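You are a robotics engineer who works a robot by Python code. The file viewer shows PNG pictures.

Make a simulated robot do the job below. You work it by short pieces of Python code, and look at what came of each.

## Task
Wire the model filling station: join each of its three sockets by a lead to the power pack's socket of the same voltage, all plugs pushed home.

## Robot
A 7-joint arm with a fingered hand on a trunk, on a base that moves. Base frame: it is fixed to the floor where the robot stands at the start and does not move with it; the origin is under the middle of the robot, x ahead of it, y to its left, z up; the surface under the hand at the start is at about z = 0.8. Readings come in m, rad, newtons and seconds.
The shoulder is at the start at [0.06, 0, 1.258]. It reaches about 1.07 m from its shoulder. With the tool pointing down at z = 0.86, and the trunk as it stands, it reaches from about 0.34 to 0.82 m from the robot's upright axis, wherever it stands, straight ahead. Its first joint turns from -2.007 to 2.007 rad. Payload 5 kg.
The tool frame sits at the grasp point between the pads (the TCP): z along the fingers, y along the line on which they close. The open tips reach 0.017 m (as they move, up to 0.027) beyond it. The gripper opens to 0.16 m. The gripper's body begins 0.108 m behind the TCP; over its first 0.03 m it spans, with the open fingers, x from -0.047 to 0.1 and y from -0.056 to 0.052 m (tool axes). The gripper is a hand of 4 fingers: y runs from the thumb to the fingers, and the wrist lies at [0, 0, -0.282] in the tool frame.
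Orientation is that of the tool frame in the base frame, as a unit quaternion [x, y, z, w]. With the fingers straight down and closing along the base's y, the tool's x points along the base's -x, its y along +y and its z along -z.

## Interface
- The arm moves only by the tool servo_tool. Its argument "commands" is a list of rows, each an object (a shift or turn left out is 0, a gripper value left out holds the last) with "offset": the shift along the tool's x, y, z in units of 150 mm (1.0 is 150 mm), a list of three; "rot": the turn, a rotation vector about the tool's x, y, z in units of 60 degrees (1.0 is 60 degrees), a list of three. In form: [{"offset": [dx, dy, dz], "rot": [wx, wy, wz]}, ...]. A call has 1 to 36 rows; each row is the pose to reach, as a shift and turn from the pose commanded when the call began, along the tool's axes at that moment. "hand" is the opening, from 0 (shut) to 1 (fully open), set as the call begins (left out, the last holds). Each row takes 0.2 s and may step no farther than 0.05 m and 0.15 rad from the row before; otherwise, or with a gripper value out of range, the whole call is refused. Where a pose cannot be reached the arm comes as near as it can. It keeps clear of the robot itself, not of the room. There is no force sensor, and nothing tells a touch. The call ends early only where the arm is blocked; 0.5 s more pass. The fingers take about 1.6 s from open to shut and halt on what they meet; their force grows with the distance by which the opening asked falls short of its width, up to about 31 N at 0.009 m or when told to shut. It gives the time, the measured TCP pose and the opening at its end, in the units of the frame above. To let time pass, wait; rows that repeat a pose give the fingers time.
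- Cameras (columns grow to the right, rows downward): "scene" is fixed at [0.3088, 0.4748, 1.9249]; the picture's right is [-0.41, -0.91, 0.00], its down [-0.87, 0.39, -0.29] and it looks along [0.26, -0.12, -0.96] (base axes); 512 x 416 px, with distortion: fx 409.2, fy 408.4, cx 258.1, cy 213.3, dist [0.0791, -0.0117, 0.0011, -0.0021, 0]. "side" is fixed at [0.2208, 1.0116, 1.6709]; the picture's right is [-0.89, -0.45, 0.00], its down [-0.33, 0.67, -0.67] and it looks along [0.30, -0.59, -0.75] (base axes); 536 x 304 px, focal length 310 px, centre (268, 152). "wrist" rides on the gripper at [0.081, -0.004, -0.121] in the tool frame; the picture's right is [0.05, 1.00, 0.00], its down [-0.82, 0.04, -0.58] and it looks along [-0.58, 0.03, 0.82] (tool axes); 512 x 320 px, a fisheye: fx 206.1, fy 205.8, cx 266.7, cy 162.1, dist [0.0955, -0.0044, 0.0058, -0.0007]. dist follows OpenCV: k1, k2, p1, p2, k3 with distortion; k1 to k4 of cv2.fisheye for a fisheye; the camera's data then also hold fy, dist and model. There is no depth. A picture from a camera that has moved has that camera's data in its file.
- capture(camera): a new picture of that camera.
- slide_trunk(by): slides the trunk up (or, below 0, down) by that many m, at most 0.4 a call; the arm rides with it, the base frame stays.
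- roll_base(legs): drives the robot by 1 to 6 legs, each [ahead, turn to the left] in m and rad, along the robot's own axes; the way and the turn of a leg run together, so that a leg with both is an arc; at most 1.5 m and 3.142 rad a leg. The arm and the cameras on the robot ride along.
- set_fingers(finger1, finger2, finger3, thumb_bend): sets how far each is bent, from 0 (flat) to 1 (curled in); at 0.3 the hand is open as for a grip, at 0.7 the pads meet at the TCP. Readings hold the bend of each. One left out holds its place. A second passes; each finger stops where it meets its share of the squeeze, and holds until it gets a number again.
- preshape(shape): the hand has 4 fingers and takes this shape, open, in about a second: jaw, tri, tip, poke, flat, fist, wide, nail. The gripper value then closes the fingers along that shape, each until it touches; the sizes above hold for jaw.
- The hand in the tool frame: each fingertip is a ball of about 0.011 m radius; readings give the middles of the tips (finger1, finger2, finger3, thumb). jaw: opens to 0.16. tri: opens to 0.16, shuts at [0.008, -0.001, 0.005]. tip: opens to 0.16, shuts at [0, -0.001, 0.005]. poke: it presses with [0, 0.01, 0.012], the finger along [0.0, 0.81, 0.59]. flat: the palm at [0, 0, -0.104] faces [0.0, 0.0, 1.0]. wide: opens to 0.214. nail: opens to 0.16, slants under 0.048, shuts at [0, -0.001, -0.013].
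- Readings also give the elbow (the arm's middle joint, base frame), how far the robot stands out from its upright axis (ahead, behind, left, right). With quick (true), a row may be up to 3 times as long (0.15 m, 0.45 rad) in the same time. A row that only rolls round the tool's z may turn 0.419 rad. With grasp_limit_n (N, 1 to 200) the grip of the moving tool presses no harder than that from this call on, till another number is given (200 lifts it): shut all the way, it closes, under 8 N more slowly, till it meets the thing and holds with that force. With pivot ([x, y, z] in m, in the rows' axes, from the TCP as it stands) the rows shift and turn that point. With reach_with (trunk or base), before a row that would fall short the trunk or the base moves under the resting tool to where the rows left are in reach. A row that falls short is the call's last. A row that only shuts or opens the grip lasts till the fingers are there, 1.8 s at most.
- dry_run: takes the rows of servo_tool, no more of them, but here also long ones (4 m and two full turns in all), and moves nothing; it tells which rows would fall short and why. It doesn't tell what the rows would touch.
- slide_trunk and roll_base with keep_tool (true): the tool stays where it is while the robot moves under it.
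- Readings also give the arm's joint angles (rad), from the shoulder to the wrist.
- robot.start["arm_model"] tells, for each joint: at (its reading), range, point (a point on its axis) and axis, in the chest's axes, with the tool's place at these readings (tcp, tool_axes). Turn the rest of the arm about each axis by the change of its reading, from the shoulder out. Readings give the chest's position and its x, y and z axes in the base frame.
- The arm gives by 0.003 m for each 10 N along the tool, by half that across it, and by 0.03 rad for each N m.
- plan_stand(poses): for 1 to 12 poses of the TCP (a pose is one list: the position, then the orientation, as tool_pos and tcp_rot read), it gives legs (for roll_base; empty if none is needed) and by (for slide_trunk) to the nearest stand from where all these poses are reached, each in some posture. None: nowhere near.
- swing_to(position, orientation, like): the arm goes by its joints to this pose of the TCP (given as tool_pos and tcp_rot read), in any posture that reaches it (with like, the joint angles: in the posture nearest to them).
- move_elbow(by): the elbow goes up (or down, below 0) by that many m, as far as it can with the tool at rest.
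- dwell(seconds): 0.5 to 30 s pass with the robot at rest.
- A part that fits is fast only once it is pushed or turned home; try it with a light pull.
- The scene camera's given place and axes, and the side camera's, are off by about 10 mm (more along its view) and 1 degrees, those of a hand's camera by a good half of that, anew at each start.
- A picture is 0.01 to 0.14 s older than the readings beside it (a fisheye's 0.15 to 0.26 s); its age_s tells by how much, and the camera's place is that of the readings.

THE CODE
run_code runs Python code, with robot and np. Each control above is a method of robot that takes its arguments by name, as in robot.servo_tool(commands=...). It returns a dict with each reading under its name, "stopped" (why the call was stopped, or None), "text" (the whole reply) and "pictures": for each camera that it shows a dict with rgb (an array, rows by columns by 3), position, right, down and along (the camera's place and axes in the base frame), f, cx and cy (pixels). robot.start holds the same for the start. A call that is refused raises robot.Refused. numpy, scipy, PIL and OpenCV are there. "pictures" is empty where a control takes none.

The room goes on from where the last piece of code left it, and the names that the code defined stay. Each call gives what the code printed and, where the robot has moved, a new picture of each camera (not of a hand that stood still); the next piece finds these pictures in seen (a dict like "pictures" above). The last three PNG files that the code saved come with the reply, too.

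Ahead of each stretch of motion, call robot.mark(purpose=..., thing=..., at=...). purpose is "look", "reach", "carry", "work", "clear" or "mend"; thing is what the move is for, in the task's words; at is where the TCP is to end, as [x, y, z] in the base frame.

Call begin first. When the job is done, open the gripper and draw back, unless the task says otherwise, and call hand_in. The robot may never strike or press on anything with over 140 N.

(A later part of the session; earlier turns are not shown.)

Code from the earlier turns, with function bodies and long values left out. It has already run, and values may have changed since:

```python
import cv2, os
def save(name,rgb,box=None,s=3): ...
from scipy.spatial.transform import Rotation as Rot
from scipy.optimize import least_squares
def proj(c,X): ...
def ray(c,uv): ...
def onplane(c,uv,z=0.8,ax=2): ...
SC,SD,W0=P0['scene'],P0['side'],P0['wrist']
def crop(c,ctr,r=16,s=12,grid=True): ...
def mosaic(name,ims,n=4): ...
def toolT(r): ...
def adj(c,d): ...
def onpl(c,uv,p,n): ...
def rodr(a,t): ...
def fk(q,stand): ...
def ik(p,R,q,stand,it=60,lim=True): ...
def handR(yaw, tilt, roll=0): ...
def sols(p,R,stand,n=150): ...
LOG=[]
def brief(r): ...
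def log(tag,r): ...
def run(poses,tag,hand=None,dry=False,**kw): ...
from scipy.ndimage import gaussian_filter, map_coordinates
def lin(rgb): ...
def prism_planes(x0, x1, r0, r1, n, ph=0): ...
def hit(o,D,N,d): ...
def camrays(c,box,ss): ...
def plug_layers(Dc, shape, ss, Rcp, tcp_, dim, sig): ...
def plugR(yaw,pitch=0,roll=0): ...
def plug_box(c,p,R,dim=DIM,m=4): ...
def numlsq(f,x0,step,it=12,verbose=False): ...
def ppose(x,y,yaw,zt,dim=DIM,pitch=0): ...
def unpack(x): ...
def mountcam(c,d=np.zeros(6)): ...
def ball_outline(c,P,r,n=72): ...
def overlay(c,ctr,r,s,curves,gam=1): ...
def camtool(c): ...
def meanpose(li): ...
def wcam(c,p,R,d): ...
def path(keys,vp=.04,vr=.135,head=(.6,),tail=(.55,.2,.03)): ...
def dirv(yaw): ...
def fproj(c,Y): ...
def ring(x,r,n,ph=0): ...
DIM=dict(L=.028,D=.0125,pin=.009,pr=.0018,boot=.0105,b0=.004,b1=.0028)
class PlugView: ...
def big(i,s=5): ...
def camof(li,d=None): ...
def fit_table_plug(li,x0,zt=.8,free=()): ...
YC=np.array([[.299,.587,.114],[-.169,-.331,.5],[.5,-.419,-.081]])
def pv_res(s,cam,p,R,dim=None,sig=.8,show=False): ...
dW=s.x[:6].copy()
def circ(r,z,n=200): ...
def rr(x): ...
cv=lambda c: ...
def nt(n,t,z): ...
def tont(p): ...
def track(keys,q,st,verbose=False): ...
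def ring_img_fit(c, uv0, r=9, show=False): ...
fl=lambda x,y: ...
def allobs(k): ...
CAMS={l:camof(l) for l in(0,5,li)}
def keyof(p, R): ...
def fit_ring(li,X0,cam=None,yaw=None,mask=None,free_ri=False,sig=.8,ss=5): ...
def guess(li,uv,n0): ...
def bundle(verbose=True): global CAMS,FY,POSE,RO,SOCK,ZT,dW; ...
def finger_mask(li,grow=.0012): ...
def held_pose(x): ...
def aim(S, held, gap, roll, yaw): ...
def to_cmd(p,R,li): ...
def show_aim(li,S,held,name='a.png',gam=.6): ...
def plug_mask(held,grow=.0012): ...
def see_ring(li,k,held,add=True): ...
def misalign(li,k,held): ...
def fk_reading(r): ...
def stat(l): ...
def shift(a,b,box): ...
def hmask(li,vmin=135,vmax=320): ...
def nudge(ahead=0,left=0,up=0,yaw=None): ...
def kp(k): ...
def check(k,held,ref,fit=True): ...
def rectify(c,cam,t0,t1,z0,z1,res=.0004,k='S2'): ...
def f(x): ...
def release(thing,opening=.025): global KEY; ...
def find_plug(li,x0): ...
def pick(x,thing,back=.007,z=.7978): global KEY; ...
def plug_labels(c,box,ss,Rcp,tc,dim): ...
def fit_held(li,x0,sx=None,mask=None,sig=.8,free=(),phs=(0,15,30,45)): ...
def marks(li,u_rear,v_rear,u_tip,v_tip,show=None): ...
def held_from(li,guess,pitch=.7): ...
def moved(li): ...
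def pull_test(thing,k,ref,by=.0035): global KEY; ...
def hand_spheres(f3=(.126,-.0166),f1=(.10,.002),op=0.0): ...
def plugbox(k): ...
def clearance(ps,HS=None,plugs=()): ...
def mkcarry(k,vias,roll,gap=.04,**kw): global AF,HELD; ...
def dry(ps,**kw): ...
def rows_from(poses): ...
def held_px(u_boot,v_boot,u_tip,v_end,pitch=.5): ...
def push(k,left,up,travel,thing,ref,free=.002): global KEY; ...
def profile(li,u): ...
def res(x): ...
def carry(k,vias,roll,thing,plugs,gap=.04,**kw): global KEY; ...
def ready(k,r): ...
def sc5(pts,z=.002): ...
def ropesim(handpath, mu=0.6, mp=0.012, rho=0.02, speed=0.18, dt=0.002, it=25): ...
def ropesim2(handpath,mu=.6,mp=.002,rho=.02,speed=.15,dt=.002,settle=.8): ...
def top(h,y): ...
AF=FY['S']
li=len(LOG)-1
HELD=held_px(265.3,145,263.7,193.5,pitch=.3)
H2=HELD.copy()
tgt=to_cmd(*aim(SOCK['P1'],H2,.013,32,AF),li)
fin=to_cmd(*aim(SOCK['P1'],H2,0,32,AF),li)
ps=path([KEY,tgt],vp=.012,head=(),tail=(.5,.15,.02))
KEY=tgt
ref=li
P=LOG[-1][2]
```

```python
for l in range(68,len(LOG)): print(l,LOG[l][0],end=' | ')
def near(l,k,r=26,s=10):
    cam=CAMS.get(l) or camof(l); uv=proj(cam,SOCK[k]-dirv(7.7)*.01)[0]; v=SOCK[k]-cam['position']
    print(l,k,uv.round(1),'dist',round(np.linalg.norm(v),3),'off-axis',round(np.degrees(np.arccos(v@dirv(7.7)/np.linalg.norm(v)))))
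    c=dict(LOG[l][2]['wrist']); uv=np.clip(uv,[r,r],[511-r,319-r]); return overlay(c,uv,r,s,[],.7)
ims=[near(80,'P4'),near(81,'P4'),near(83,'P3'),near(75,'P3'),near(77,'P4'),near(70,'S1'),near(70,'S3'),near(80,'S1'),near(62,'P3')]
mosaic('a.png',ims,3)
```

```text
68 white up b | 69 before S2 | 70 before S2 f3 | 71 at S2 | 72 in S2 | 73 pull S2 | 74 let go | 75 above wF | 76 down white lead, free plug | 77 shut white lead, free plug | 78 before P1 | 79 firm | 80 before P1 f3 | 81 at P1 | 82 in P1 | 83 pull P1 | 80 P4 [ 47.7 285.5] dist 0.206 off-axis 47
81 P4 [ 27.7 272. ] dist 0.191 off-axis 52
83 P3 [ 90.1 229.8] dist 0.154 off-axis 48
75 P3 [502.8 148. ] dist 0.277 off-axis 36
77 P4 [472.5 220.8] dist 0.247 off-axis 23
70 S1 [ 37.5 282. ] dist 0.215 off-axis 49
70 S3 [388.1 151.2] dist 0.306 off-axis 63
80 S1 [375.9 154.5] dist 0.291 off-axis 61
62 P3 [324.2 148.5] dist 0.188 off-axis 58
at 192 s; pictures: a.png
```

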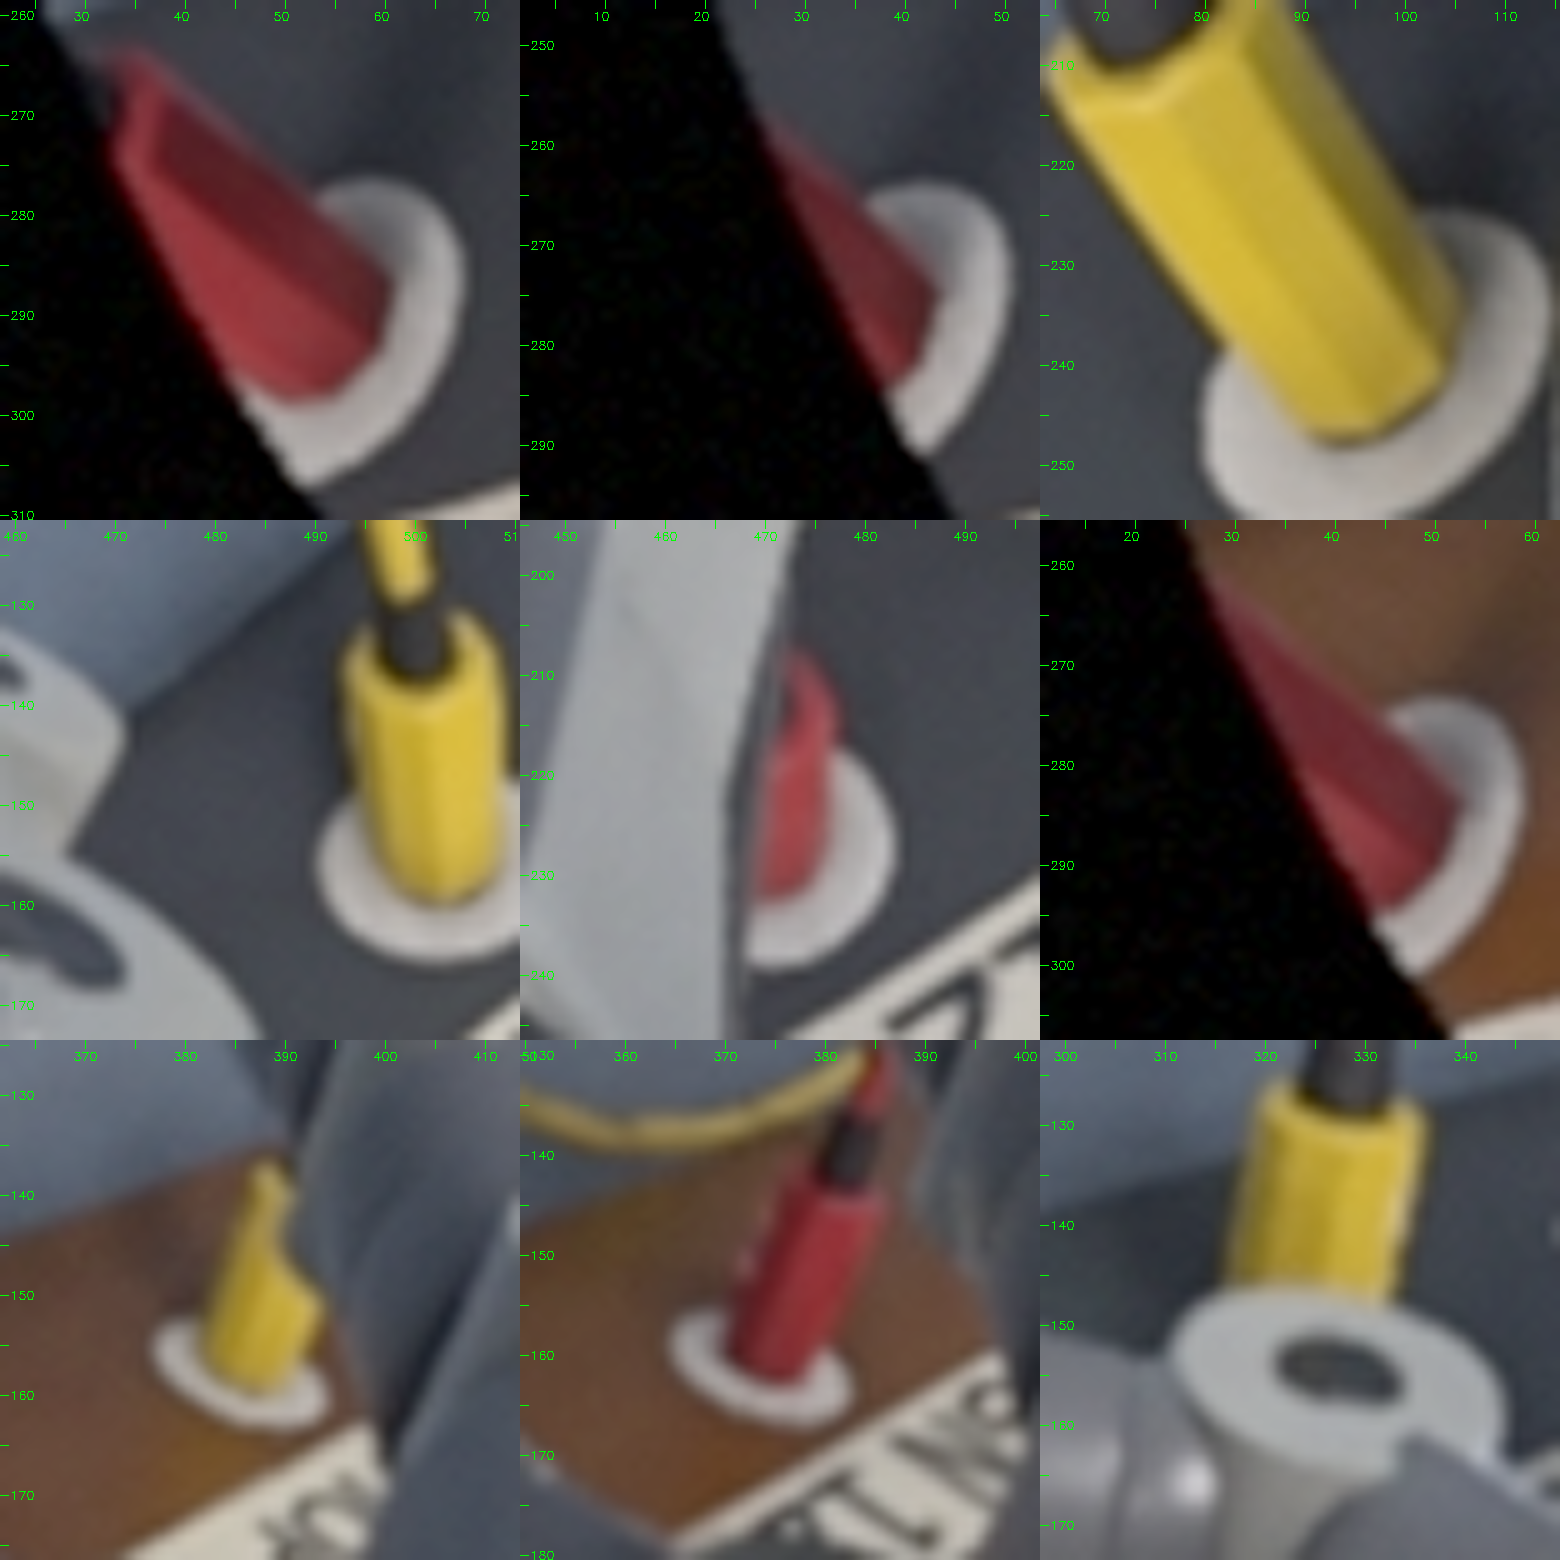

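```python
def face(l,k,half=.0145,res=.00005,gam=.7):
    cam=CAMS.get(l) or camof(l); t=dirv(FY[k[0]]+90); s=np.arange(-half,half,res)
    A,B=np.meshgrid(-s,-s); X=SOCK[k]+A[...,None]*t+B[...,None]*np.array([0,0,1.])
    uv=proj(cam,X.reshape(-1,3)).reshape(*A.shape,2).astype(np.float32)
    im=cv2.remap(np.ascontiguousarray(LOG[l][2]['wrist']['rgb']),uv[...,0],uv[...,1],cv2.INTER_CUBIC)
    # ring centre from its outer edge
    Y=lin(im)@YC[0]; c=np.array([len(s)/2]*2,float)
    for it in range(4):
        pts=[]
        for a in np.radians(np.arange(0,360,4)):
            rr_=np.arange(.0098,.0142,res)/res; pr=map_coordinates(Y,[c[1]+rr_*np.sin(a),c[0]+rr_*np.cos(a)],order=1,mode='nearest')
            q=map_coordinates(im[...,2].astype(float),[[c[1]+rr_[6]*np.sin(a)],[c[0]+rr_[6]*np.cos(a)]],order=1)[0]/max(1,map_coordinates(im[...,0].astype(float),[[c[1]+rr_[6]*np.sin(a)],[c[0]+rr_[6]*np.cos(a)]],order=1)[0])
            if pr[6]>1.8*pr[-4] and q>.8 and pr[-4]>5:
                h_=(pr[:15].mean()+pr[-6:].mean())/2; j=np.argmax(pr<h_); pts.append(c+rr_[j]*np.array([np.cos(a),np.sin(a)]))
        pts=np.array(pts); o=least_squares(lambda x:np.linalg.norm(pts-x,axis=1)-.01225/res,c,loss='soft_l1',f_scale=2); c=o.x
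    im=(255*(im/255.)**gam).astype(np.uint8)
    for r_ in(.0055,.0065,.0075,.01225):
        for a in np.radians(np.arange(0,360,6)): cv2.circle(im,tuple(int(round(v)) for v in c+r_/res*np.array([np.cos(a),np.sin(a)])),1,(0,255,0),-1)
    v=SOCK[k]-cam['position']; n=v@dirv(FY[k[0]]); print(l,k,len(pts),'view slope right,down',round(-v@t/n,2),round(-v[2]/n,2))
    cv2.putText(im,'%d %s'%(l,k),(5,20),0,.7,(255,255,255),2); return im
mosaic('a.png',[face(83,'P3'),face(80,'P4'),face(40,'P3'),face(63,'P4'),face(52,'S1'),face(29,'S3')],3)
```

```text
83 P3 53 view slope right,down 0.55 0.97
80 P4 47 view slope right,down 0.81 0.7
40 P3 58 view slope right,down -0.6 0.93
63 P4 48 view slope right,down -0.65 0.97
52 S1 65 view slope right,down -0.62 1.04
29 S3 33 view slope right,down -0.63 1.04
at 192 s; pictures: a.png
```

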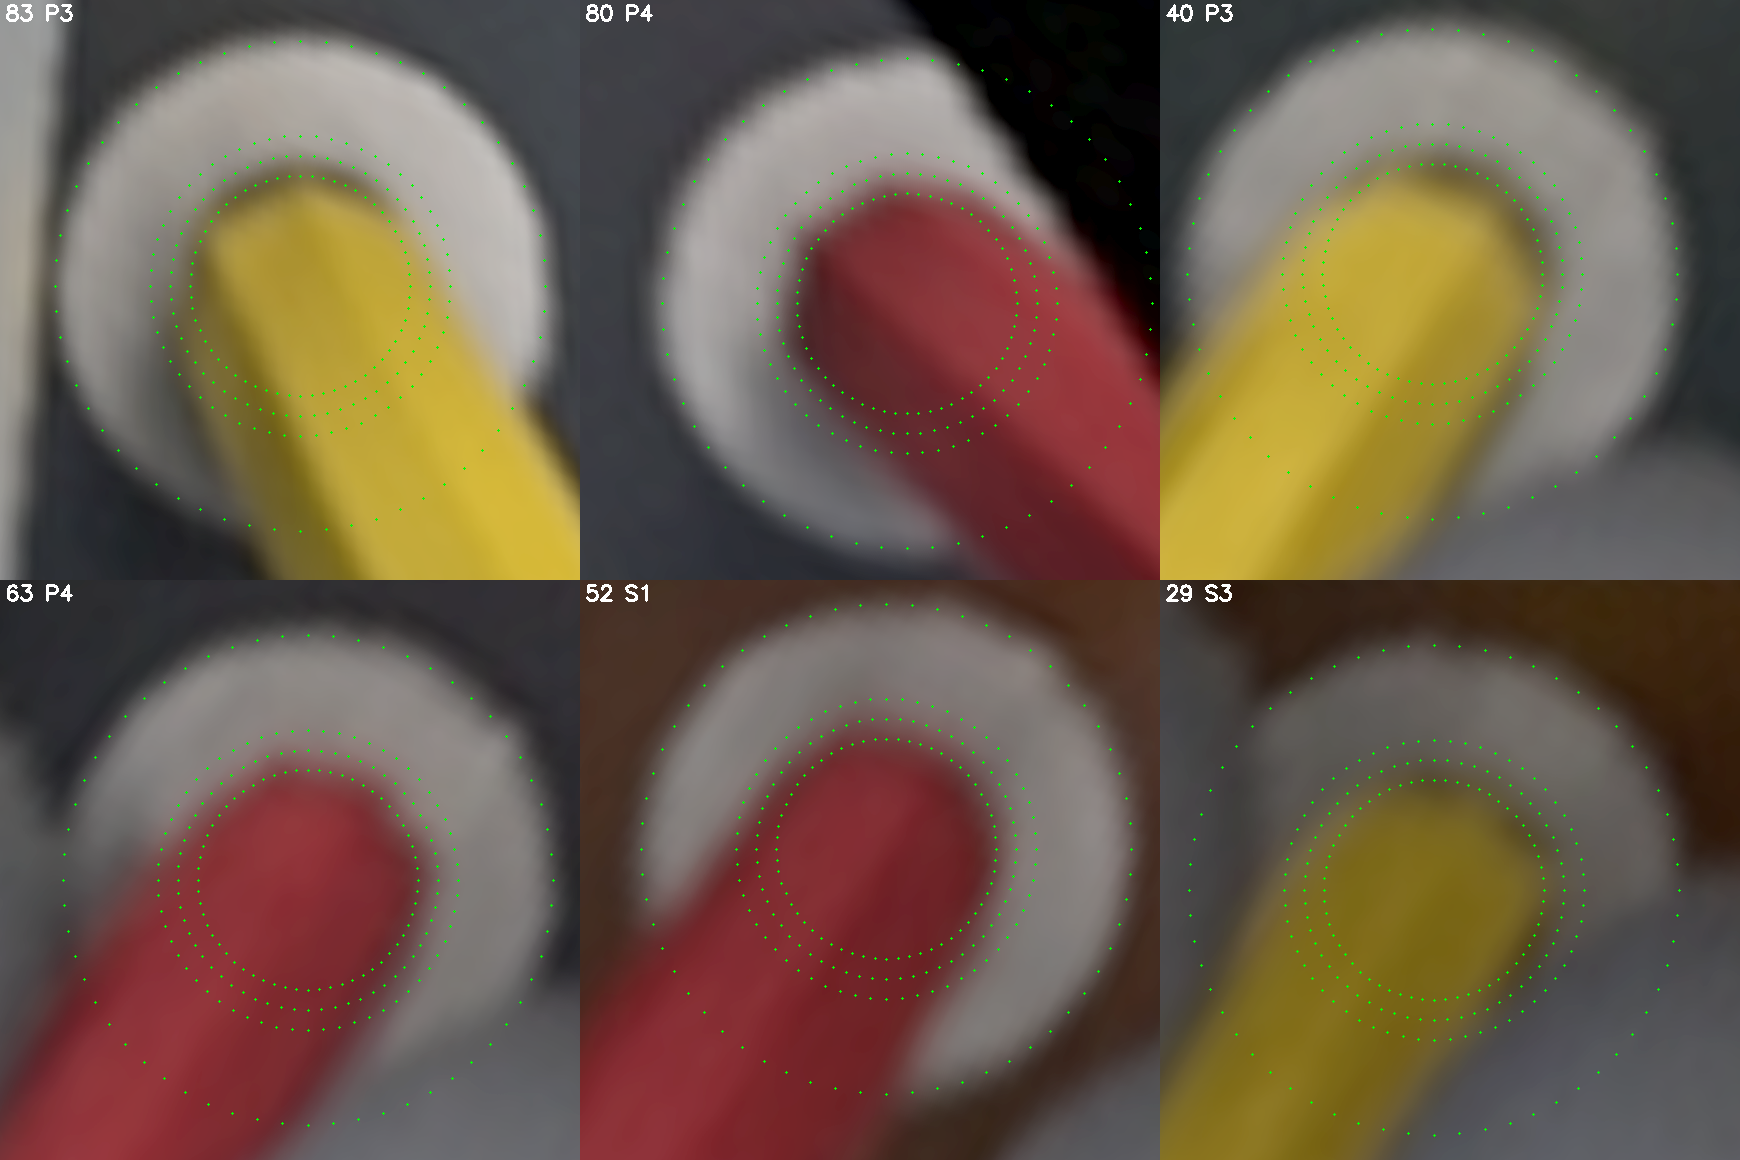

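```python
Wm=mountcam(W0,dW)
def edgev(g,u,v,h=3,w=1):
    s=np.linspace(-h,h,121); pr=np.mean([map_coordinates(g,[v+s,np.full_like(s,u+k)],order=3) for k in(-w,0,w)],0)
    d=np.abs(np.gradient(pr)); k=d.argmax(); m=(d>.6*d[k])&(np.abs(s-s[k])<1.2); return v+(s[m]*d[m]).sum()/d[m].sum()
ims=[]
for l,k in[(26,'S3'),(28,'S3'),(29,'S3'),(37,'P3'),(38,'P3'),(39,'P3'),(40,'P3'),(50,'S1'),(51,'S1'),(52,'S1'),(60,'P4'),(61,'P4'),(62,'P4'),(63,'P4'),(72,'S2'),(73,'S2'),(74,'S2'),(82,'P1'),(83,'P1')]:
    rgb=LOG[l][2]['wrist']['rgb']; L_=lin(rgb); g=gaussian_filter(L_@YC[0],.4); gr=gaussian_filter(L_[...,0].astype(float),.4)
    col=gr[132:160,264:268].mean(1); vb=132+np.argmax(np.diff(col))+.5; vb=edgev(gr,265.7,vb,2)
    col=g[178:200,263:267].mean(1); vr=178+np.argmin(np.diff(col[::-1])*-1*-1*-1) if False else None
    d=np.diff(g[181:198,263:267].mean(1)); cand=181.5+np.argmin(d[:]) 
    if k=='P3' and l in(37,40): cand=189+np.argmin(d[8:])+.5
    vr=edgev(g,264.8,cand,2)
    z0=-.0033; B=onplane(Wm,[(265.7,vb)],z0-.004)[0]; T=onplane(Wm,[(264.8,vr)],z0-.01225)[0]
    print(l,k,LOG[l][0].ljust(10),'boot v %.2f ring v %.2f  stands out %.2f mm'%(vb,vr,(B-T)[0]*1e3))
```

```text
26 S3 in S3 f    boot v 139.36 ring v 183.82  stands out 30.05 mm
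28 S3 pull S3 d  boot v 139.87 ring v 183.47  stands out 29.36 mm
29 S3 let go     boot v 139.43 ring v 182.82  stands out 29.09 mm
37 P3 in P3      boot v 150.47 ring v 194.62  stands out 32.02 mm
38 P3 in P3 b    boot v 150.19 ring v 192.93  stands out 30.56 mm
39 P3 pull P3    boot v 151.01 ring v 192.14  stands out 29.16 mm
40 P3 let go     boot v 150.83 ring v 193.80  stands out 30.92 mm
50 S1 in S1 b    boot v 151.14 ring v 190.72  stands out 27.68 mm
51 S1 pull S1    boot v 152.39 ring v 190.86  stands out 26.84 mm
52 S1 let go     boot v 151.09 ring v 190.69  stands out 27.69 mm
60 P4 in P4      boot v 150.47 ring v 192.98  stands out 30.39 mm
61 P4 in P4 b    boot v 149.93 ring v 190.50  stands out 28.40 mm
62 P4 pull P4    boot v 151.03 ring v 191.60  stands out 28.61 mm
63 P4 let go     boot v 149.74 ring v 190.46  stands out 28.51 mm
72 S2 in S2      boot v 149.72 ring v 190.23  stands out 28.31 mm
73 S2 pull S2    boot v 149.99 ring v 190.40  stands out 28.25 mm
74 S2 let go     boot v 150.80 ring v 191.44  stands out 28.63 mm
82 P1 in P1      boot v 152.74 ring v 191.98  stands out 27.65 mm
83 P1 pull P1    boot v 153.20 ring v 192.38  stands out 27.69 mm
at 192 s; pictures: none, as the robot has not moved
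```

```python
print(DIM)
def vis(k):
    out=[]
    for l in range(28,len(LOG)):
        cam=CAMS.get(l) or camof(l); v=SOCK[k]-cam['position']; uv=proj(cam,SOCK[k])[0]; n=v@dirv(7.7)
        if np.linalg.norm(v)<.34 and 15<uv[0]<505 and 10<uv[1]<300: out.append((l,uv.round().astype(int).tolist(),round(np.linalg.norm(v),2),round(-v@dirv(97.7)/n,2),round(-v[2]/n,2)))
    return out
for k in('P3','P4','S1','S2','S3'): print(k,[(a,b,float(c),float(d),float(e)) for a,b,c,d,e in vis(k)])
```

```text
{'L': 0.028, 'D': 0.0138, 'pin': 0.009, 'pr': 0.0027, 'boot': 0.011, 'b0': 0.004, 'b1': 0.003, 'sigc': 1.4, 'ph': 0}
P3 [(34, [262, 216], 0.19, -0.45, 0.7), (35, [261, 216], 0.19, -0.46, 0.71), (36, [263, 190], 0.16, -0.57, 0.86), (37, [264, 181], 0.16, -0.63, 0.93), (38, [264, 181], 0.16, -0.63, 0.93), (39, [263, 182], 0.16, -0.61, 0.92), (40, [261, 182], 0.16, -0.6, 0.93), (56, [312, 188], 0.21, -0.89, 0.73), (57, [312, 188], 0.21, -0.89, 0.73), (58, [312, 189], 0.21, -0.88, 0.72), (59, [319, 172], 0.19, -1.06, 0.84), (60, [323, 158], 0.19, -1.24, 0.98), (61, [322, 157], 0.19, -1.25, 0.99), (62, [322, 158], 0.19, -1.23, 0.97), (63, [323, 157], 0.19, -1.25, 0.97), (75, [503, 154], 0.28, -0.51, 0.54), (78, [125, 270], 0.18, 0.39, 0.7), (79, [126, 269], 0.18, 0.38, 0.7), (80, [126, 269], 0.18, 0.38, 0.7), (81, [112, 255], 0.16, 0.46, 0.83), (82, [98, 242], 0.15, 0.56, 0.97), (83, [98, 240], 0.15, 0.55, 0.97)]
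P4 [(34, [199, 243], 0.18, -0.04, 0.7), (35, [197, 243], 0.17, -0.04, 0.71), (36, [188, 218], 0.15, -0.04, 0.86), (37, [187, 209], 0.14, -0.05, 0.93), (38, [187, 209], 0.14, -0.05, 0.93), (39, [185, 210], 0.14, -0.04, 0.92), (40, [184, 210], 0.14, -0.04, 0.93), (56, [262, 211], 0.19, -0.46, 0.73), (57, [262, 211], 0.19, -0.46, 0.73), (58, [262, 212], 0.18, -0.46, 0.72), (59, [264, 195], 0.16, -0.55, 0.84), (60, [266, 180], 0.15, -0.64, 0.98), (61, [265, 178], 0.15, -0.65, 0.99), (62, [265, 179], 0.15, -0.64, 0.97), (63, [267, 179], 0.15, -0.65, 0.97), (75, [459, 188], 0.26, -0.24, 0.54), (76, [472, 224], 0.25, -0.24, 0.36), (77, [473, 225], 0.25, -0.24, 0.36), (78, [56, 293], 0.21, 0.82, 0.7), (79, [56, 292], 0.21, 0.8, 0.7), (80, [56, 291], 0.21, 0.81, 0.7), (81, [37, 279], 0.19, 0.96, 0.83), (82, [20, 268], 0.18, 1.14, 0.97), (83, [20, 265], 0.18, 1.13, 0.97)]
S1 [(44, [266, 214], 0.19, -0.43, 0.69), (45, [266, 215], 0.19, -0.44, 0.7), (46, [266, 214], 0.19, -0.44, 0.7), (47, [266, 215], 0.19, -0.44, 0.7), (48, [265, 193], 0.17, -0.55, 0.89), (49, [263, 180], 0.15, -0.62, 1.03), (50, [263, 180], 0.15, -0.62, 1.03), (51, [262, 180], 0.16, -0.61, 1.02), (52, [263, 178], 0.16, -0.62, 1.04), (69, [45, 288], 0.22, 0.92, 0.72), (70, [46, 288], 0.21, 0.91, 0.72), (71, [19, 269], 0.2, 1.15, 0.91), (78, [374, 161], 0.29, -1.66, 0.7), (79, [374, 161], 0.29, -1.67, 0.7), (80, [374, 161], 0.29, -1.67, 0.7), (81, [380, 146], 0.28, -1.98, 0.82), (82, [383, 135], 0.27, -2.28, 0.97), (83, [382, 135], 0.27, -2.26, 0.97)]
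S2 [(44, [386, 158], 0.31, -1.74, 0.69), (45, [385, 159], 0.31, -1.75, 0.7), (46, [385, 159], 0.31, -1.75, 0.7), (47, [385, 159], 0.31, -1.75, 0.7), (48, [392, 144], 0.3, -2.21, 0.89), (49, [394, 135], 0.29, -2.54, 1.03), (50, [394, 135], 0.29, -2.55, 1.03), (51, [393, 135], 0.29, -2.49, 1.02), (52, [394, 134], 0.29, -2.55, 1.04), (69, [263, 213], 0.18, -0.44, 0.72), (70, [265, 213], 0.18, -0.44, 0.72), (71, [262, 192], 0.16, -0.53, 0.91), (72, [263, 178], 0.15, -0.62, 1.05), (73, [265, 178], 0.16, -0.62, 1.02), (74, [265, 180], 0.15, -0.61, 1.02)]
S3 [(28, [267, 172], 0.15, -0.65, 1.05), (29, [266, 173], 0.15, -0.63, 1.04), (69, [385, 158], 0.31, -1.79, 0.71), (70, [386, 157], 0.31, -1.8, 0.71), (71, [390, 143], 0.29, -2.21, 0.91), (72, [395, 133], 0.29, -2.56, 1.04), (73, [395, 133], 0.29, -2.53, 1.02), (74, [395, 134], 0.29, -2.52, 1.02)]
at 192 s; pictures: none, as the robot has not moved
```

```python
class SeatView:
    def __init__(s,l,k,ss=4,fm=True,maskbox=None):
        s.l,s.k,s.ss=l,k,ss; cam=s.cam=CAMS.get(l) or camof(l); d=dirv(FY[k[0]]); s.F=np.stack([d,np.cross([0,0,1],d),[0,0,1]],1)
        pts=np.r_[ring(0,.0145,16),ring(-.03,.0095,16),ring(-.038,.006,8)]; uv=proj(cam,SOCK[k]+pts@s.F.T)
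        x0,y0=np.maximum(np.floor(uv.min(0)).astype(int)-3,0); x1,y1=np.minimum(np.ceil(uv.max(0)).astype(int)+4,[512,320]); s.box=(x0,y0,x1,y1)
        u=(np.arange((x1-x0)*ss)+.5)/ss-.5+x0; v=(np.arange((y1-y0)*ss)+.5)/ss-.5+y0; U,V=np.meshgrid(u,v); s.sh=U.shape
        s.D=ray(cam,np.c_[U.ravel(),V.ravel()])@s.F; s.o=(cam['position']-SOCK[k])@s.F
        s.I=LOG[l][2]['wrist']['rgb'][y0:y1,x0:x1].astype(float)
        m=np.zeros((320,512),np.uint8); cv2.fillConvexPoly(m,cv2.convexHull(uv.round().astype(np.int32)),1); m=m.astype(float)
        if fm: m=m*finger_mask(l)
        yy,xx=np.mgrid[:320,:512]; m*=np.hypot(xx-266.7,yy-162.1)<252
        if maskbox: m*=maskbox(xx,yy)
        s.m=m[y0:y1,x0:x1]>.5
    def res(s,x,off,G,show=False):
        g,dy,dz,yaw,pit,rol=x; R=Rot.from_euler('ZYX',[yaw,pit,rol],degrees=True).as_matrix(); o=s.o-np.r_[0,off]
        ol=(o-[-g,dy,dz])@R; Dl=s.D@R
        t=-o[0]/s.D[:,0]; P=o+s.D*t[:,None]; r=np.hypot(P[:,1],P[:,2]); lab=np.where(r<G['ri'],2,np.where(r<G['ro'],1,0)); lab[(lab==0)&(P[:,2]<-.04)]=3
        n=G['n']; tb,fb=hit(ol,Dl,*prism_planes(-G['L'],0,G['a'],G['a'],n)); tt,ft=hit(ol,Dl,*prism_planes(-G['L']-G['bl'],-G['L'],G['b1'],G['b0'],16)); tc,_=hit(ol,Dl,*prism_planes(-.08,-G['L']-G['bl'],.0022,.0022,10))
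        T=np.stack([t,tb,tt,tc]); w=T.argmin(0); lab=np.where(w==1,6+fb,np.where(w==2,4,np.where(w==3,5,lab)))
        ss=s.ss; h,wd=s.sh[0]//ss,s.sh[1]//ss; yy,xx=np.mgrid[:h,:wd]; A=[]
        for q in np.unique(lab):
            M=gaussian_filter((lab==q).reshape(h,ss,wd,ss).mean((1,3)),G['sig'],mode='nearest'); Mm=M[s.m]
            if Mm.sum()<.5: continue
            A.append(M)
            if Mm.sum()>25:
                cx,cy=(M*xx).sum()/M.sum(),(M*yy).sum()/M.sum(); A+=[M*(xx-cx)/20,M*(yy-cy)/20]
        A=np.stack(A,-1); Am=A[s.m]; I=s.I[s.m]; c=np.linalg.solve(Am.T@Am+1e-3*np.eye(Am.shape[1]),Am.T@I)
        if show: return np.clip(np.concatenate([s.I,A@c*s.m[...,None],128+3*(s.I-A@c)*s.m[...,None]],1),0,255).astype(np.uint8)
        return ((I-Am@c)@np.array([[.3,.35,-.1],[.59,-.3,-.2],[.11,-.05,.3]])).ravel()
G0=dict(n=8,L=.028,a=.0065,bl=.011,b0=.004,b1=.003,ri=.0058,ro=.01225,sig=.7)
def seatfit(views,G,rolls,x0=(.0015,0,0,0,0),free=()):
    best=None
    for r0 in rolls:
        def un(x):
            Gx=dict(G); Gx.update({k:x[6+2*len(views)+i] for i,k in enumerate(free)}); return Gx
        def f(x): return np.concatenate([v.res(x[:6],x[6+2*i:8+2*i],un(x)) for i,v in enumerate(views)]+[x[1:3]/.0005*10])
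        xs=np.r_[x0,r0,np.zeros(2*len(views)),[G[k] for k in free]]; stp=[2.5e-4]*3+[.6,.6,2.5]+[2.5e-4]*2*len(views)+[.1 if k=='sig' else 2e-4 for k in free]
        x,rms,sd=numlsq(f,xs,stp,it=15)
        if best is None or rms<best[1]: best=(x,rms,sd,un(x))
    x,rms,sd,Gx=best
    print(views[0].k,[v.l for v in views],'n',G['n'],'gap %.2f dy %.2f dz %.2f yaw %.1f pitch %.1f roll %.1f'%(*(x[:3]*1e3),*x[3:6]),'rms %.2f'%rms,'rear at %.2f'%((x[0]+Gx['L'])*1e3),{k:round(Gx[k]*(1 if k=='sig' else 1e3),2) for k in free})
    return [v.res(x[:6],x[6+2*i:8+2*i],Gx,True) for i,v in enumerate(views)],Gx,x
import time; t0=time.time()
V=[SeatView(83,'P3',fm=False,maskbox=lambda x,y:x<113),SeatView(75,'P3',fm=False)]
ims=[]
for n in(6,8):
    im,Gx,x=seatfit(V,dict(G0,n=n),(0,360/n/3,720/n/3),free=('L','a','bl','b0','ri','sig')); ims+=[big(i,6) for i in im]
mosaic('a.png',ims,2); print(time.time()-t0)
```

```text
P3 [83, 75] n 6 gap 1.25 dy 0.46 dz -0.82 yaw -1.2 pitch -2.7 roll -15.2 rms 4.09 rear at 28.80 {'L': np.float64(27.55), 'a': np.float64(6.31), 'bl': np.float64(10.46), 'b0': np.float64(4.24), 'ri': np.float64(6.53), 'sig': np.float64(0.79)}
P3 [83, 75] n 8 gap 1.60 dy 0.17 dz -0.56 yaw -1.6 pitch -3.0 roll 17.1 rms 3.98 rear at 28.83 {'L': np.float64(27.23), 'a': np.float64(6.68), 'bl': np.float64(10.47), 'b0': np.float64(4.23), 'ri': np.float64(6.52), 'sig': np.float64(0.77)}
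354.8005108833313
at 192 s; pictures: none, as the robot has not moved
```

```python
G1=dict(n=8,L=.0273,a=.00665,bl=.0105,b0=.0042,b1=.003,ri=.0065,ro=.01225,sig=.77)
t0=time.time(); ims=[]
for V,rolls in (([SeatView(80,'P4',ss=3,fm=False),SeatView(63,'P4',ss=3)],(0,22)),([SeatView(83,'P3',ss=3,fm=False,maskbox=lambda x,y:x<113),SeatView(40,'P3',ss=3)],(17,)),([SeatView(70,'S1',ss=3,fm=False),SeatView(52,'S1',ss=3)],(0,22))):
    im,Gx,x=seatfit(V,G1,rolls); ims+=[big(i,4) for i in im]; print(round(time.time()-t0))
mosaic('a.png',ims,2)
```

```text
P4 [80, 63] n 8 gap 0.23 dy -0.14 dz -0.80 yaw -0.4 pitch -0.2 roll 9.9 rms 3.79 rear at 27.53 {}
21
P3 [83, 40] n 8 gap 1.86 dy 0.33 dz -0.38 yaw -1.7 pitch -2.8 roll 17.6 rms 4.33 rear at 29.16 {}
44
S1 [70, 52] n 8 gap 1.48 dy 0.42 dz -0.40 yaw -2.5 pitch -0.7 roll -1.4 rms 4.80 rear at 28.78 {}
71
at 192 s; pictures: a.png
```

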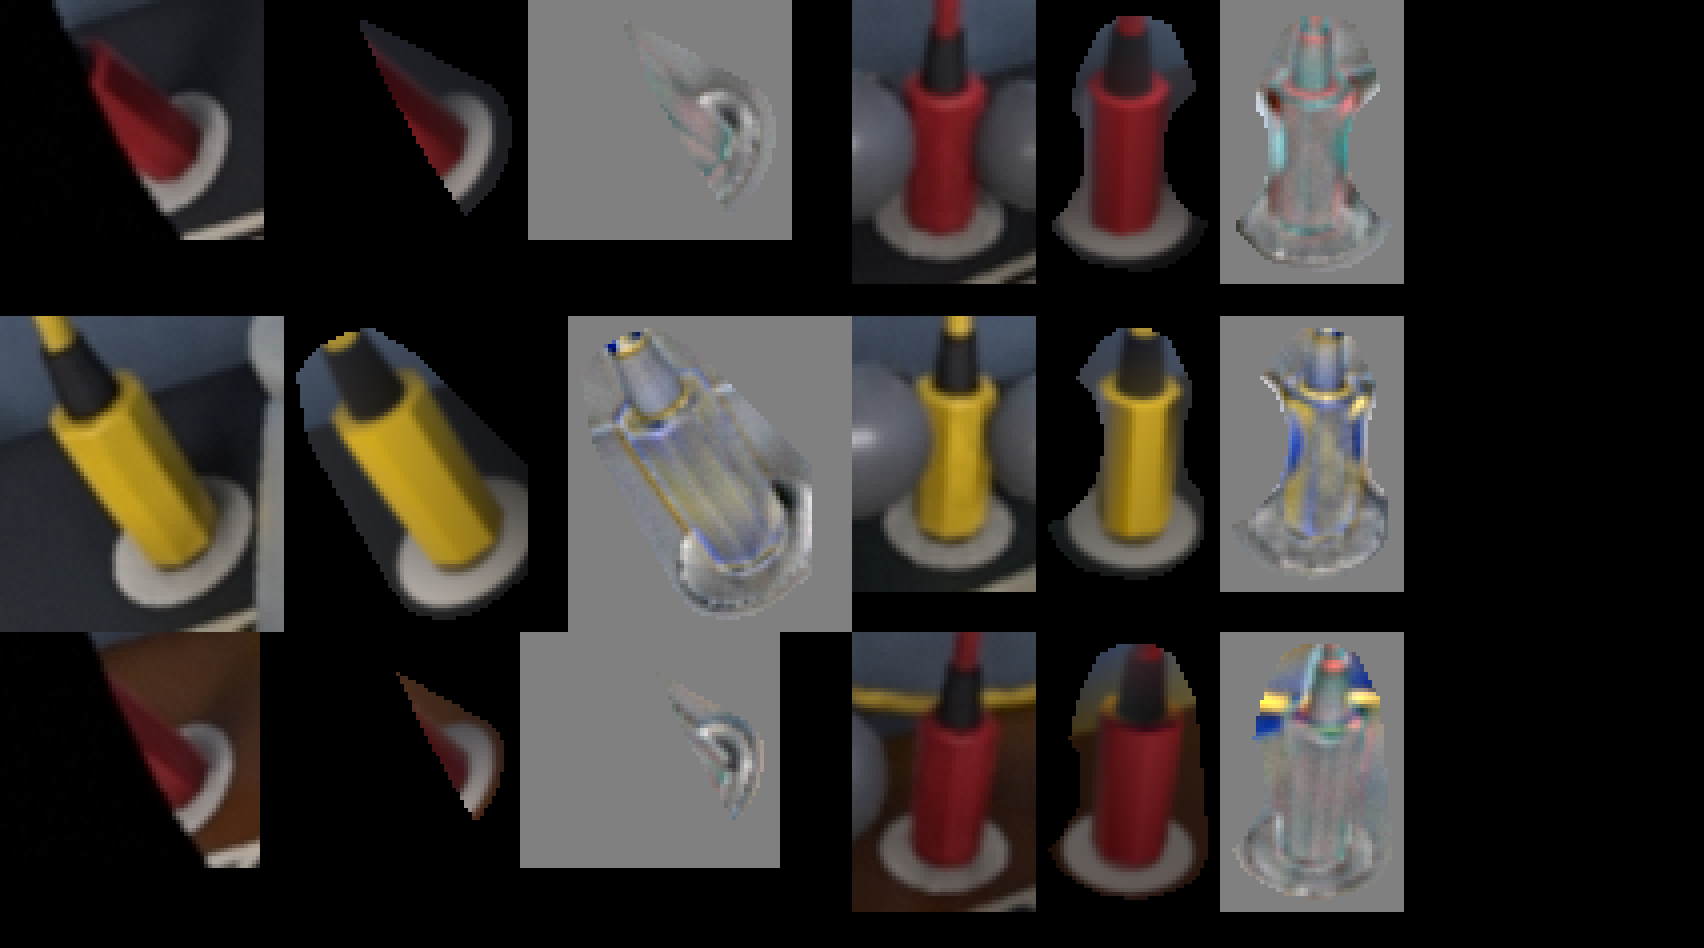

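```python
for l in (13,14,15,16,17,18,19,23,24,25,26,27,28,29,36,37,38,39,40,48,49,50,51,52,59,60,61,62,63,71,72,73,74,81,82,83):
    r=LOG[l][1]; p,R=meanpose(l); C=np.array(r['chest axes'])
    print(l,LOG[l][0].ljust(13),'n %.4f z %.4f'%(tont(p)[0],p[2]),'tilt',r['chest axes'][2][:2],'head',r['robot x, y, heading'],'tool tilt %.2f'%keyof(p,R)[4])
mosaic('a.png',[overlay(LOG[l][2]['wrist'],(265,165),32,6,[],.6) for l in (14,15,16,17,18,25,26,28,37,38,39,40)],4)
```

```text
13 at S3         n 0.7317 z 0.8367 tilt [0.0001, 0.0002] head [0.0242, 0.2569, 0.43] tool tilt -0.07
14 in S3 a       n 0.7404 z 0.8362 tilt [-0.0006, 0.0001] head [0.0242, 0.2569, 0.43] tool tilt -0.31
15 in S3 b       n 0.7466 z 0.8369 tilt [-0.0007, -0.0001] head [0.0242, 0.2569, 0.43] tool tilt -0.27
16 pull S3       n 0.7470 z 0.8375 tilt [0.0001, 0.0004] head [0.0244, 0.2569, 0.428] tool tilt 0.12
17 pull S3 rest  n 0.7469 z 0.8375 tilt [0.0002, 0.0004] head [0.0242, 0.2569, 0.43] tool tilt 0.12
18 pull S3 b     n 0.7412 z 0.8380 tilt [0.0001, 0.0001] head [0.0242, 0.2569, 0.43] tool tilt -0.19
19 clear S3      n 0.7138 z 0.8370 tilt [0.0001, 0.0001] head [0.0243, 0.2569, 0.43] tool tilt -0.15
23 in S3 c       n 0.7434 z 0.8355 tilt [-0.0003, 0.0] head [0.0242, 0.2569, 0.43] tool tilt 0.41
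24 in S3 d       n 0.7440 z 0.8364 tilt [-0.0001, 0.0002] head [0.0242, 0.2569, 0.43] tool tilt 0.31
25 in S3 e       n 0.7507 z 0.8361 tilt [-0.0012, -0.0003] head [0.0242, 0.2569, 0.43] tool tilt 0.01
26 in S3 f       n 0.7508 z 0.8361 tilt [-0.0014, -0.0006] head [0.0242, 0.2569, 0.43] tool tilt -0.02
27 pull S3 c     n 0.7511 z 0.8367 tilt [0.0003, 0.0005] head [0.0244, 0.257, 0.428] tool tilt 0.40
28 pull S3 d     n 0.7507 z 0.8369 tilt [0.0006, 0.0006] head [0.0243, 0.2569, 0.428] tool tilt 0.44
29 let go        n 0.7496 z 0.8372 tilt [0.0, 0.0002] head [0.0242, 0.2569, 0.43] tool tilt 0.40
36 at P3         n 0.7349 z 0.8355 tilt [0.0001, -0.0001] head [0.0242, 0.2569, 0.43] tool tilt 2.03
37 in P3         n 0.7435 z 0.8358 tilt [-0.001, -0.0001] head [0.0242, 0.2569, 0.43] tool tilt 2.01
38 in P3 b       n 0.7436 z 0.8355 tilt [-0.0015, -0.0002] head [0.0242, 0.2569, 0.428] tool tilt 1.98
39 pull P3       n 0.7426 z 0.8361 tilt [0.0008, -0.0002] head [0.0244, 0.257, 0.43] tool tilt 2.14
40 let go        n 0.7423 z 0.8371 tilt [0.0001, -0.0001] head [0.0241, 0.2568, 0.43] tool tilt 1.96
48 at S1         n 0.7305 z 0.8369 tilt [0.0002, 0.0] head [0.0242, 0.2569, 0.43] tool tilt 0.31
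49 in S1         n 0.7446 z 0.8367 tilt [-0.0007, -0.0002] head [0.0242, 0.2569, 0.43] tool tilt -0.05
50 in S1 b       n 0.7448 z 0.8365 tilt [-0.001, -0.0003] head [0.0242, 0.2569, 0.43] tool tilt -0.06
51 pull S1       n 0.7436 z 0.8378 tilt [0.0009, 0.0002] head [0.0244, 0.257, 0.428] tool tilt 0.48
52 let go        n 0.7452 z 0.8378 tilt [0.0001, 0.0] head [0.0243, 0.2569, 0.43] tool tilt 0.30
59 at P4         n 0.7301 z 0.8341 tilt [0.0001, -0.0001] head [0.0242, 0.2569, 0.43] tool tilt 0.69
60 in P4         n 0.7456 z 0.8352 tilt [-0.0007, -0.0001] head [0.0242, 0.2569, 0.43] tool tilt 0.59
61 in P4 b       n 0.7463 z 0.8359 tilt [-0.0012, -0.0002] head [0.0241, 0.2569, 0.428] tool tilt 0.52
62 pull P4       n 0.7452 z 0.8359 tilt [0.0004, 0.0] head [0.0244, 0.257, 0.43] tool tilt 0.86
63 let go        n 0.7460 z 0.8350 tilt [0.0002, -0.0001] head [0.0242, 0.2569, 0.428] tool tilt 0.77
71 at S2         n 0.7315 z 0.8379 tilt [0.0001, 0.0001] head [0.0242, 0.2569, 0.43] tool tilt 0.11
72 in S2         n 0.7458 z 0.8371 tilt [-0.0007, -0.0001] head [0.0242, 0.2569, 0.43] tool tilt -0.05
73 pull S2       n 0.7452 z 0.8370 tilt [0.0005, 0.0003] head [0.0243, 0.257, 0.428] tool tilt 0.44
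74 let go        n 0.7444 z 0.8362 tilt [0.0001, 0.0001] head [0.0242, 0.2569, 0.43] tool tilt 0.13
81 at P1         n 0.7281 z 0.8361 tilt [0.0002, 0.0] head [0.0242, 0.2569, 0.43] tool tilt 0.65
82 in P1         n 0.7433 z 0.8363 tilt [-0.0009, -0.0003] head [0.0242, 0.2569, 0.43] tool tilt 0.24
83 pull P1       n 0.7430 z 0.8375 tilt [0.0009, 0.0001] head [0.0244, 0.257, 0.43] tool tilt 0.61
at 192 s; pictures: a.png
```

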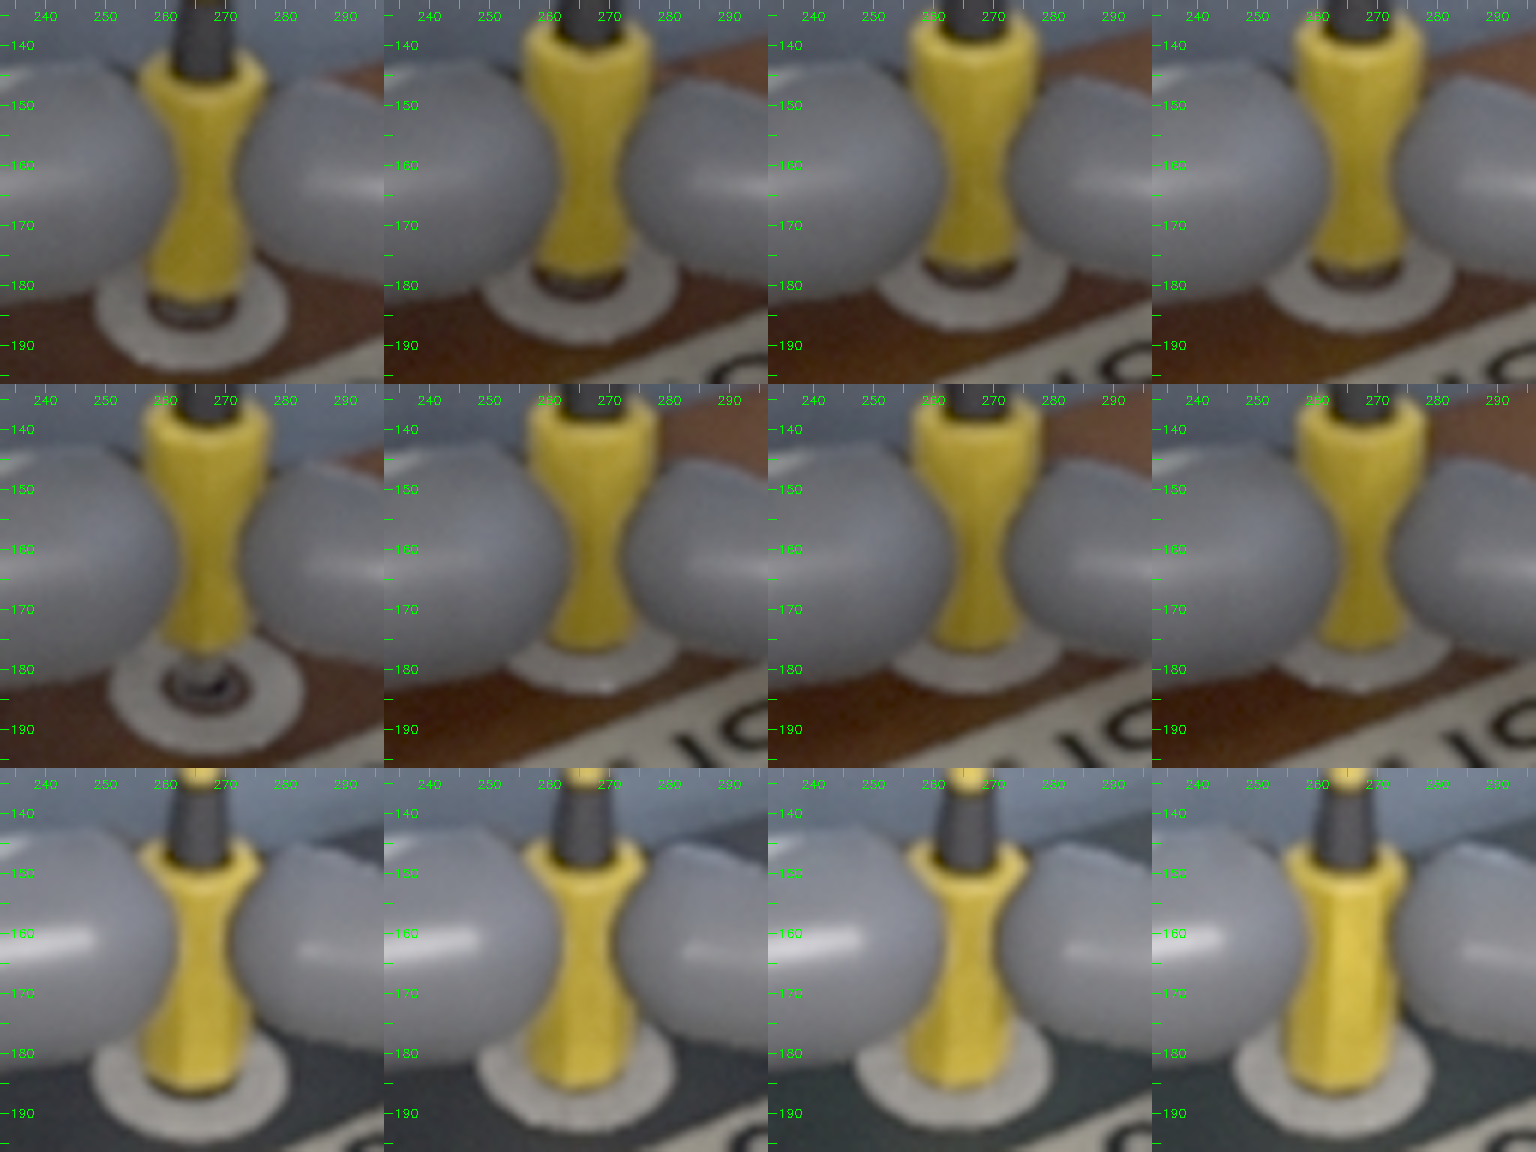

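```python
k1=release('white plug in the 3 V socket of the power pack'); lrel=len(LOG)-1
k1=list(np.r_[np.array(KEY[:3])+[0,0,.03]-dirv(AF)*.012,KEY[3:]])
keys=[KEY,k1,[*nt(.67,.24,.95),7,0,16],[*nt(.56,.22,1.03),5,0,0]]
ps=path(keys,head=(.4,.7))
for i in range(4): clearance([ps[i]],hand_spheres(op=min(.04,.012+.01*(i+2))),['P3'])
assert dry(ps)
robot.mark(purpose='clear',thing='wired filling station and power pack',at=[float(v) for v in keys[-1][:3]])
r=run(ps,'back',hand=.5); KEY=keys[-1]
P=LOG[-1][2]
print('pack',shift(SC,P['scene'],(196,110,235,150)),'station',shift(SC,P['scene'],(120,102,185,160)),shift(SC,P['scene'],(0,160,60,240)))
save('a.png',P['scene']['rgb'],box=(0,60,400,330),s=4)
save('b.png',P['wrist']['rgb'][::-1,::-1],s=3)
save('c.png',P['side']['rgb'],box=(20,60,340,304),s=5)
```

```text
{'stopped': None, 'clock': 193.2, 'tool_pos': [0.7012, 0.3504, 0.8384], 'tcp_rot': [-0.059, 0.96, 0.275, -0.013], 'gripper_width': 0.0155, 'joint angles': [1.014, 1.377, 0.785, 1.292, -0.611, 0.991, -1.983], 'fingertips': [[0.03, 0.0994, 0.0031], [0.0001, 0.0183, -0.012], [-0.0298, 0.126, -0.0158], [0.0005, -0.0221, -0.0141]], 'robot x, y, heading': [0.0241, 0.2569, 0.428]}
err mm [-1.4417  0.0991  0.3264] deg [-0.0755 -0.0779  0.016 ]
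{'pack': (np.float64(15.8), 0), 'station': (np.float64(28.4), 0), 'buildings': (np.float64(148.3), 0), 'sign': (np.float64(111.2), 0), 'table': (np.float64(19.9), 0), 'P3': (np.float64(9.3), 0)}
{'pack': (np.float64(27.9), 0), 'station': (np.float64(48.4), 0), 'buildings': (np.float64(153.4), 0), 'sign': (np.float64(123.2), 0), 'table': (np.float64(41.4), 0), 'P3': (np.float64(20.6), 0)}
{'pack': (np.float64(50.2), 0), 'station': (np.float64(80.8), 0), 'buildings': (np.float64(161.9), 0), 'sign': (np.float64(144.3), 0), 'table': (np.float64(82.7), 0), 'P3': (np.float64(47.8), 0)}
{'pack': (np.float64(81.8), 0), 'station': (np.float64(111.9), 0), 'buildings': (np.float64(175.4), 0), 'sign': (np.float64(168.4), 0), 'table': (np.float64(122.9), 0), 'P3': (np.float64(89.0), 0)}
10 every row is in reach
{'stopped': None, 'clock': 195.5, 'tool_pos': [0.5241, 0.2913, 1.0305], 'tcp_rot': [-0.043, 0.999, 0.001, 0.0], 'gripper_width': 0.0801, 'joint angles': [1.028, 0.478, 0.719, 2.119, -0.7, 0.826, -1.436], 'fingertips': [[0.03, 0.1248, -0.0149], [-0.0001, 0.0504, 0.0056], [-0.0303, 0.1246, -0.0147], [0.0, -0.0532, 0.0041]], 'robot x, y, heading': [0.0242, 0.2569, 0.43]}
err mm [-1.8843 -0.831   0.5   ] deg [ 0.1145  0.005  -0.0707]
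pack [ 0.02 -0.04] station [-0.02  0.09] [-0.01 -0.02]
at 196 s; pictures: scene, wrist, side, a.png, b.png, c.png
```

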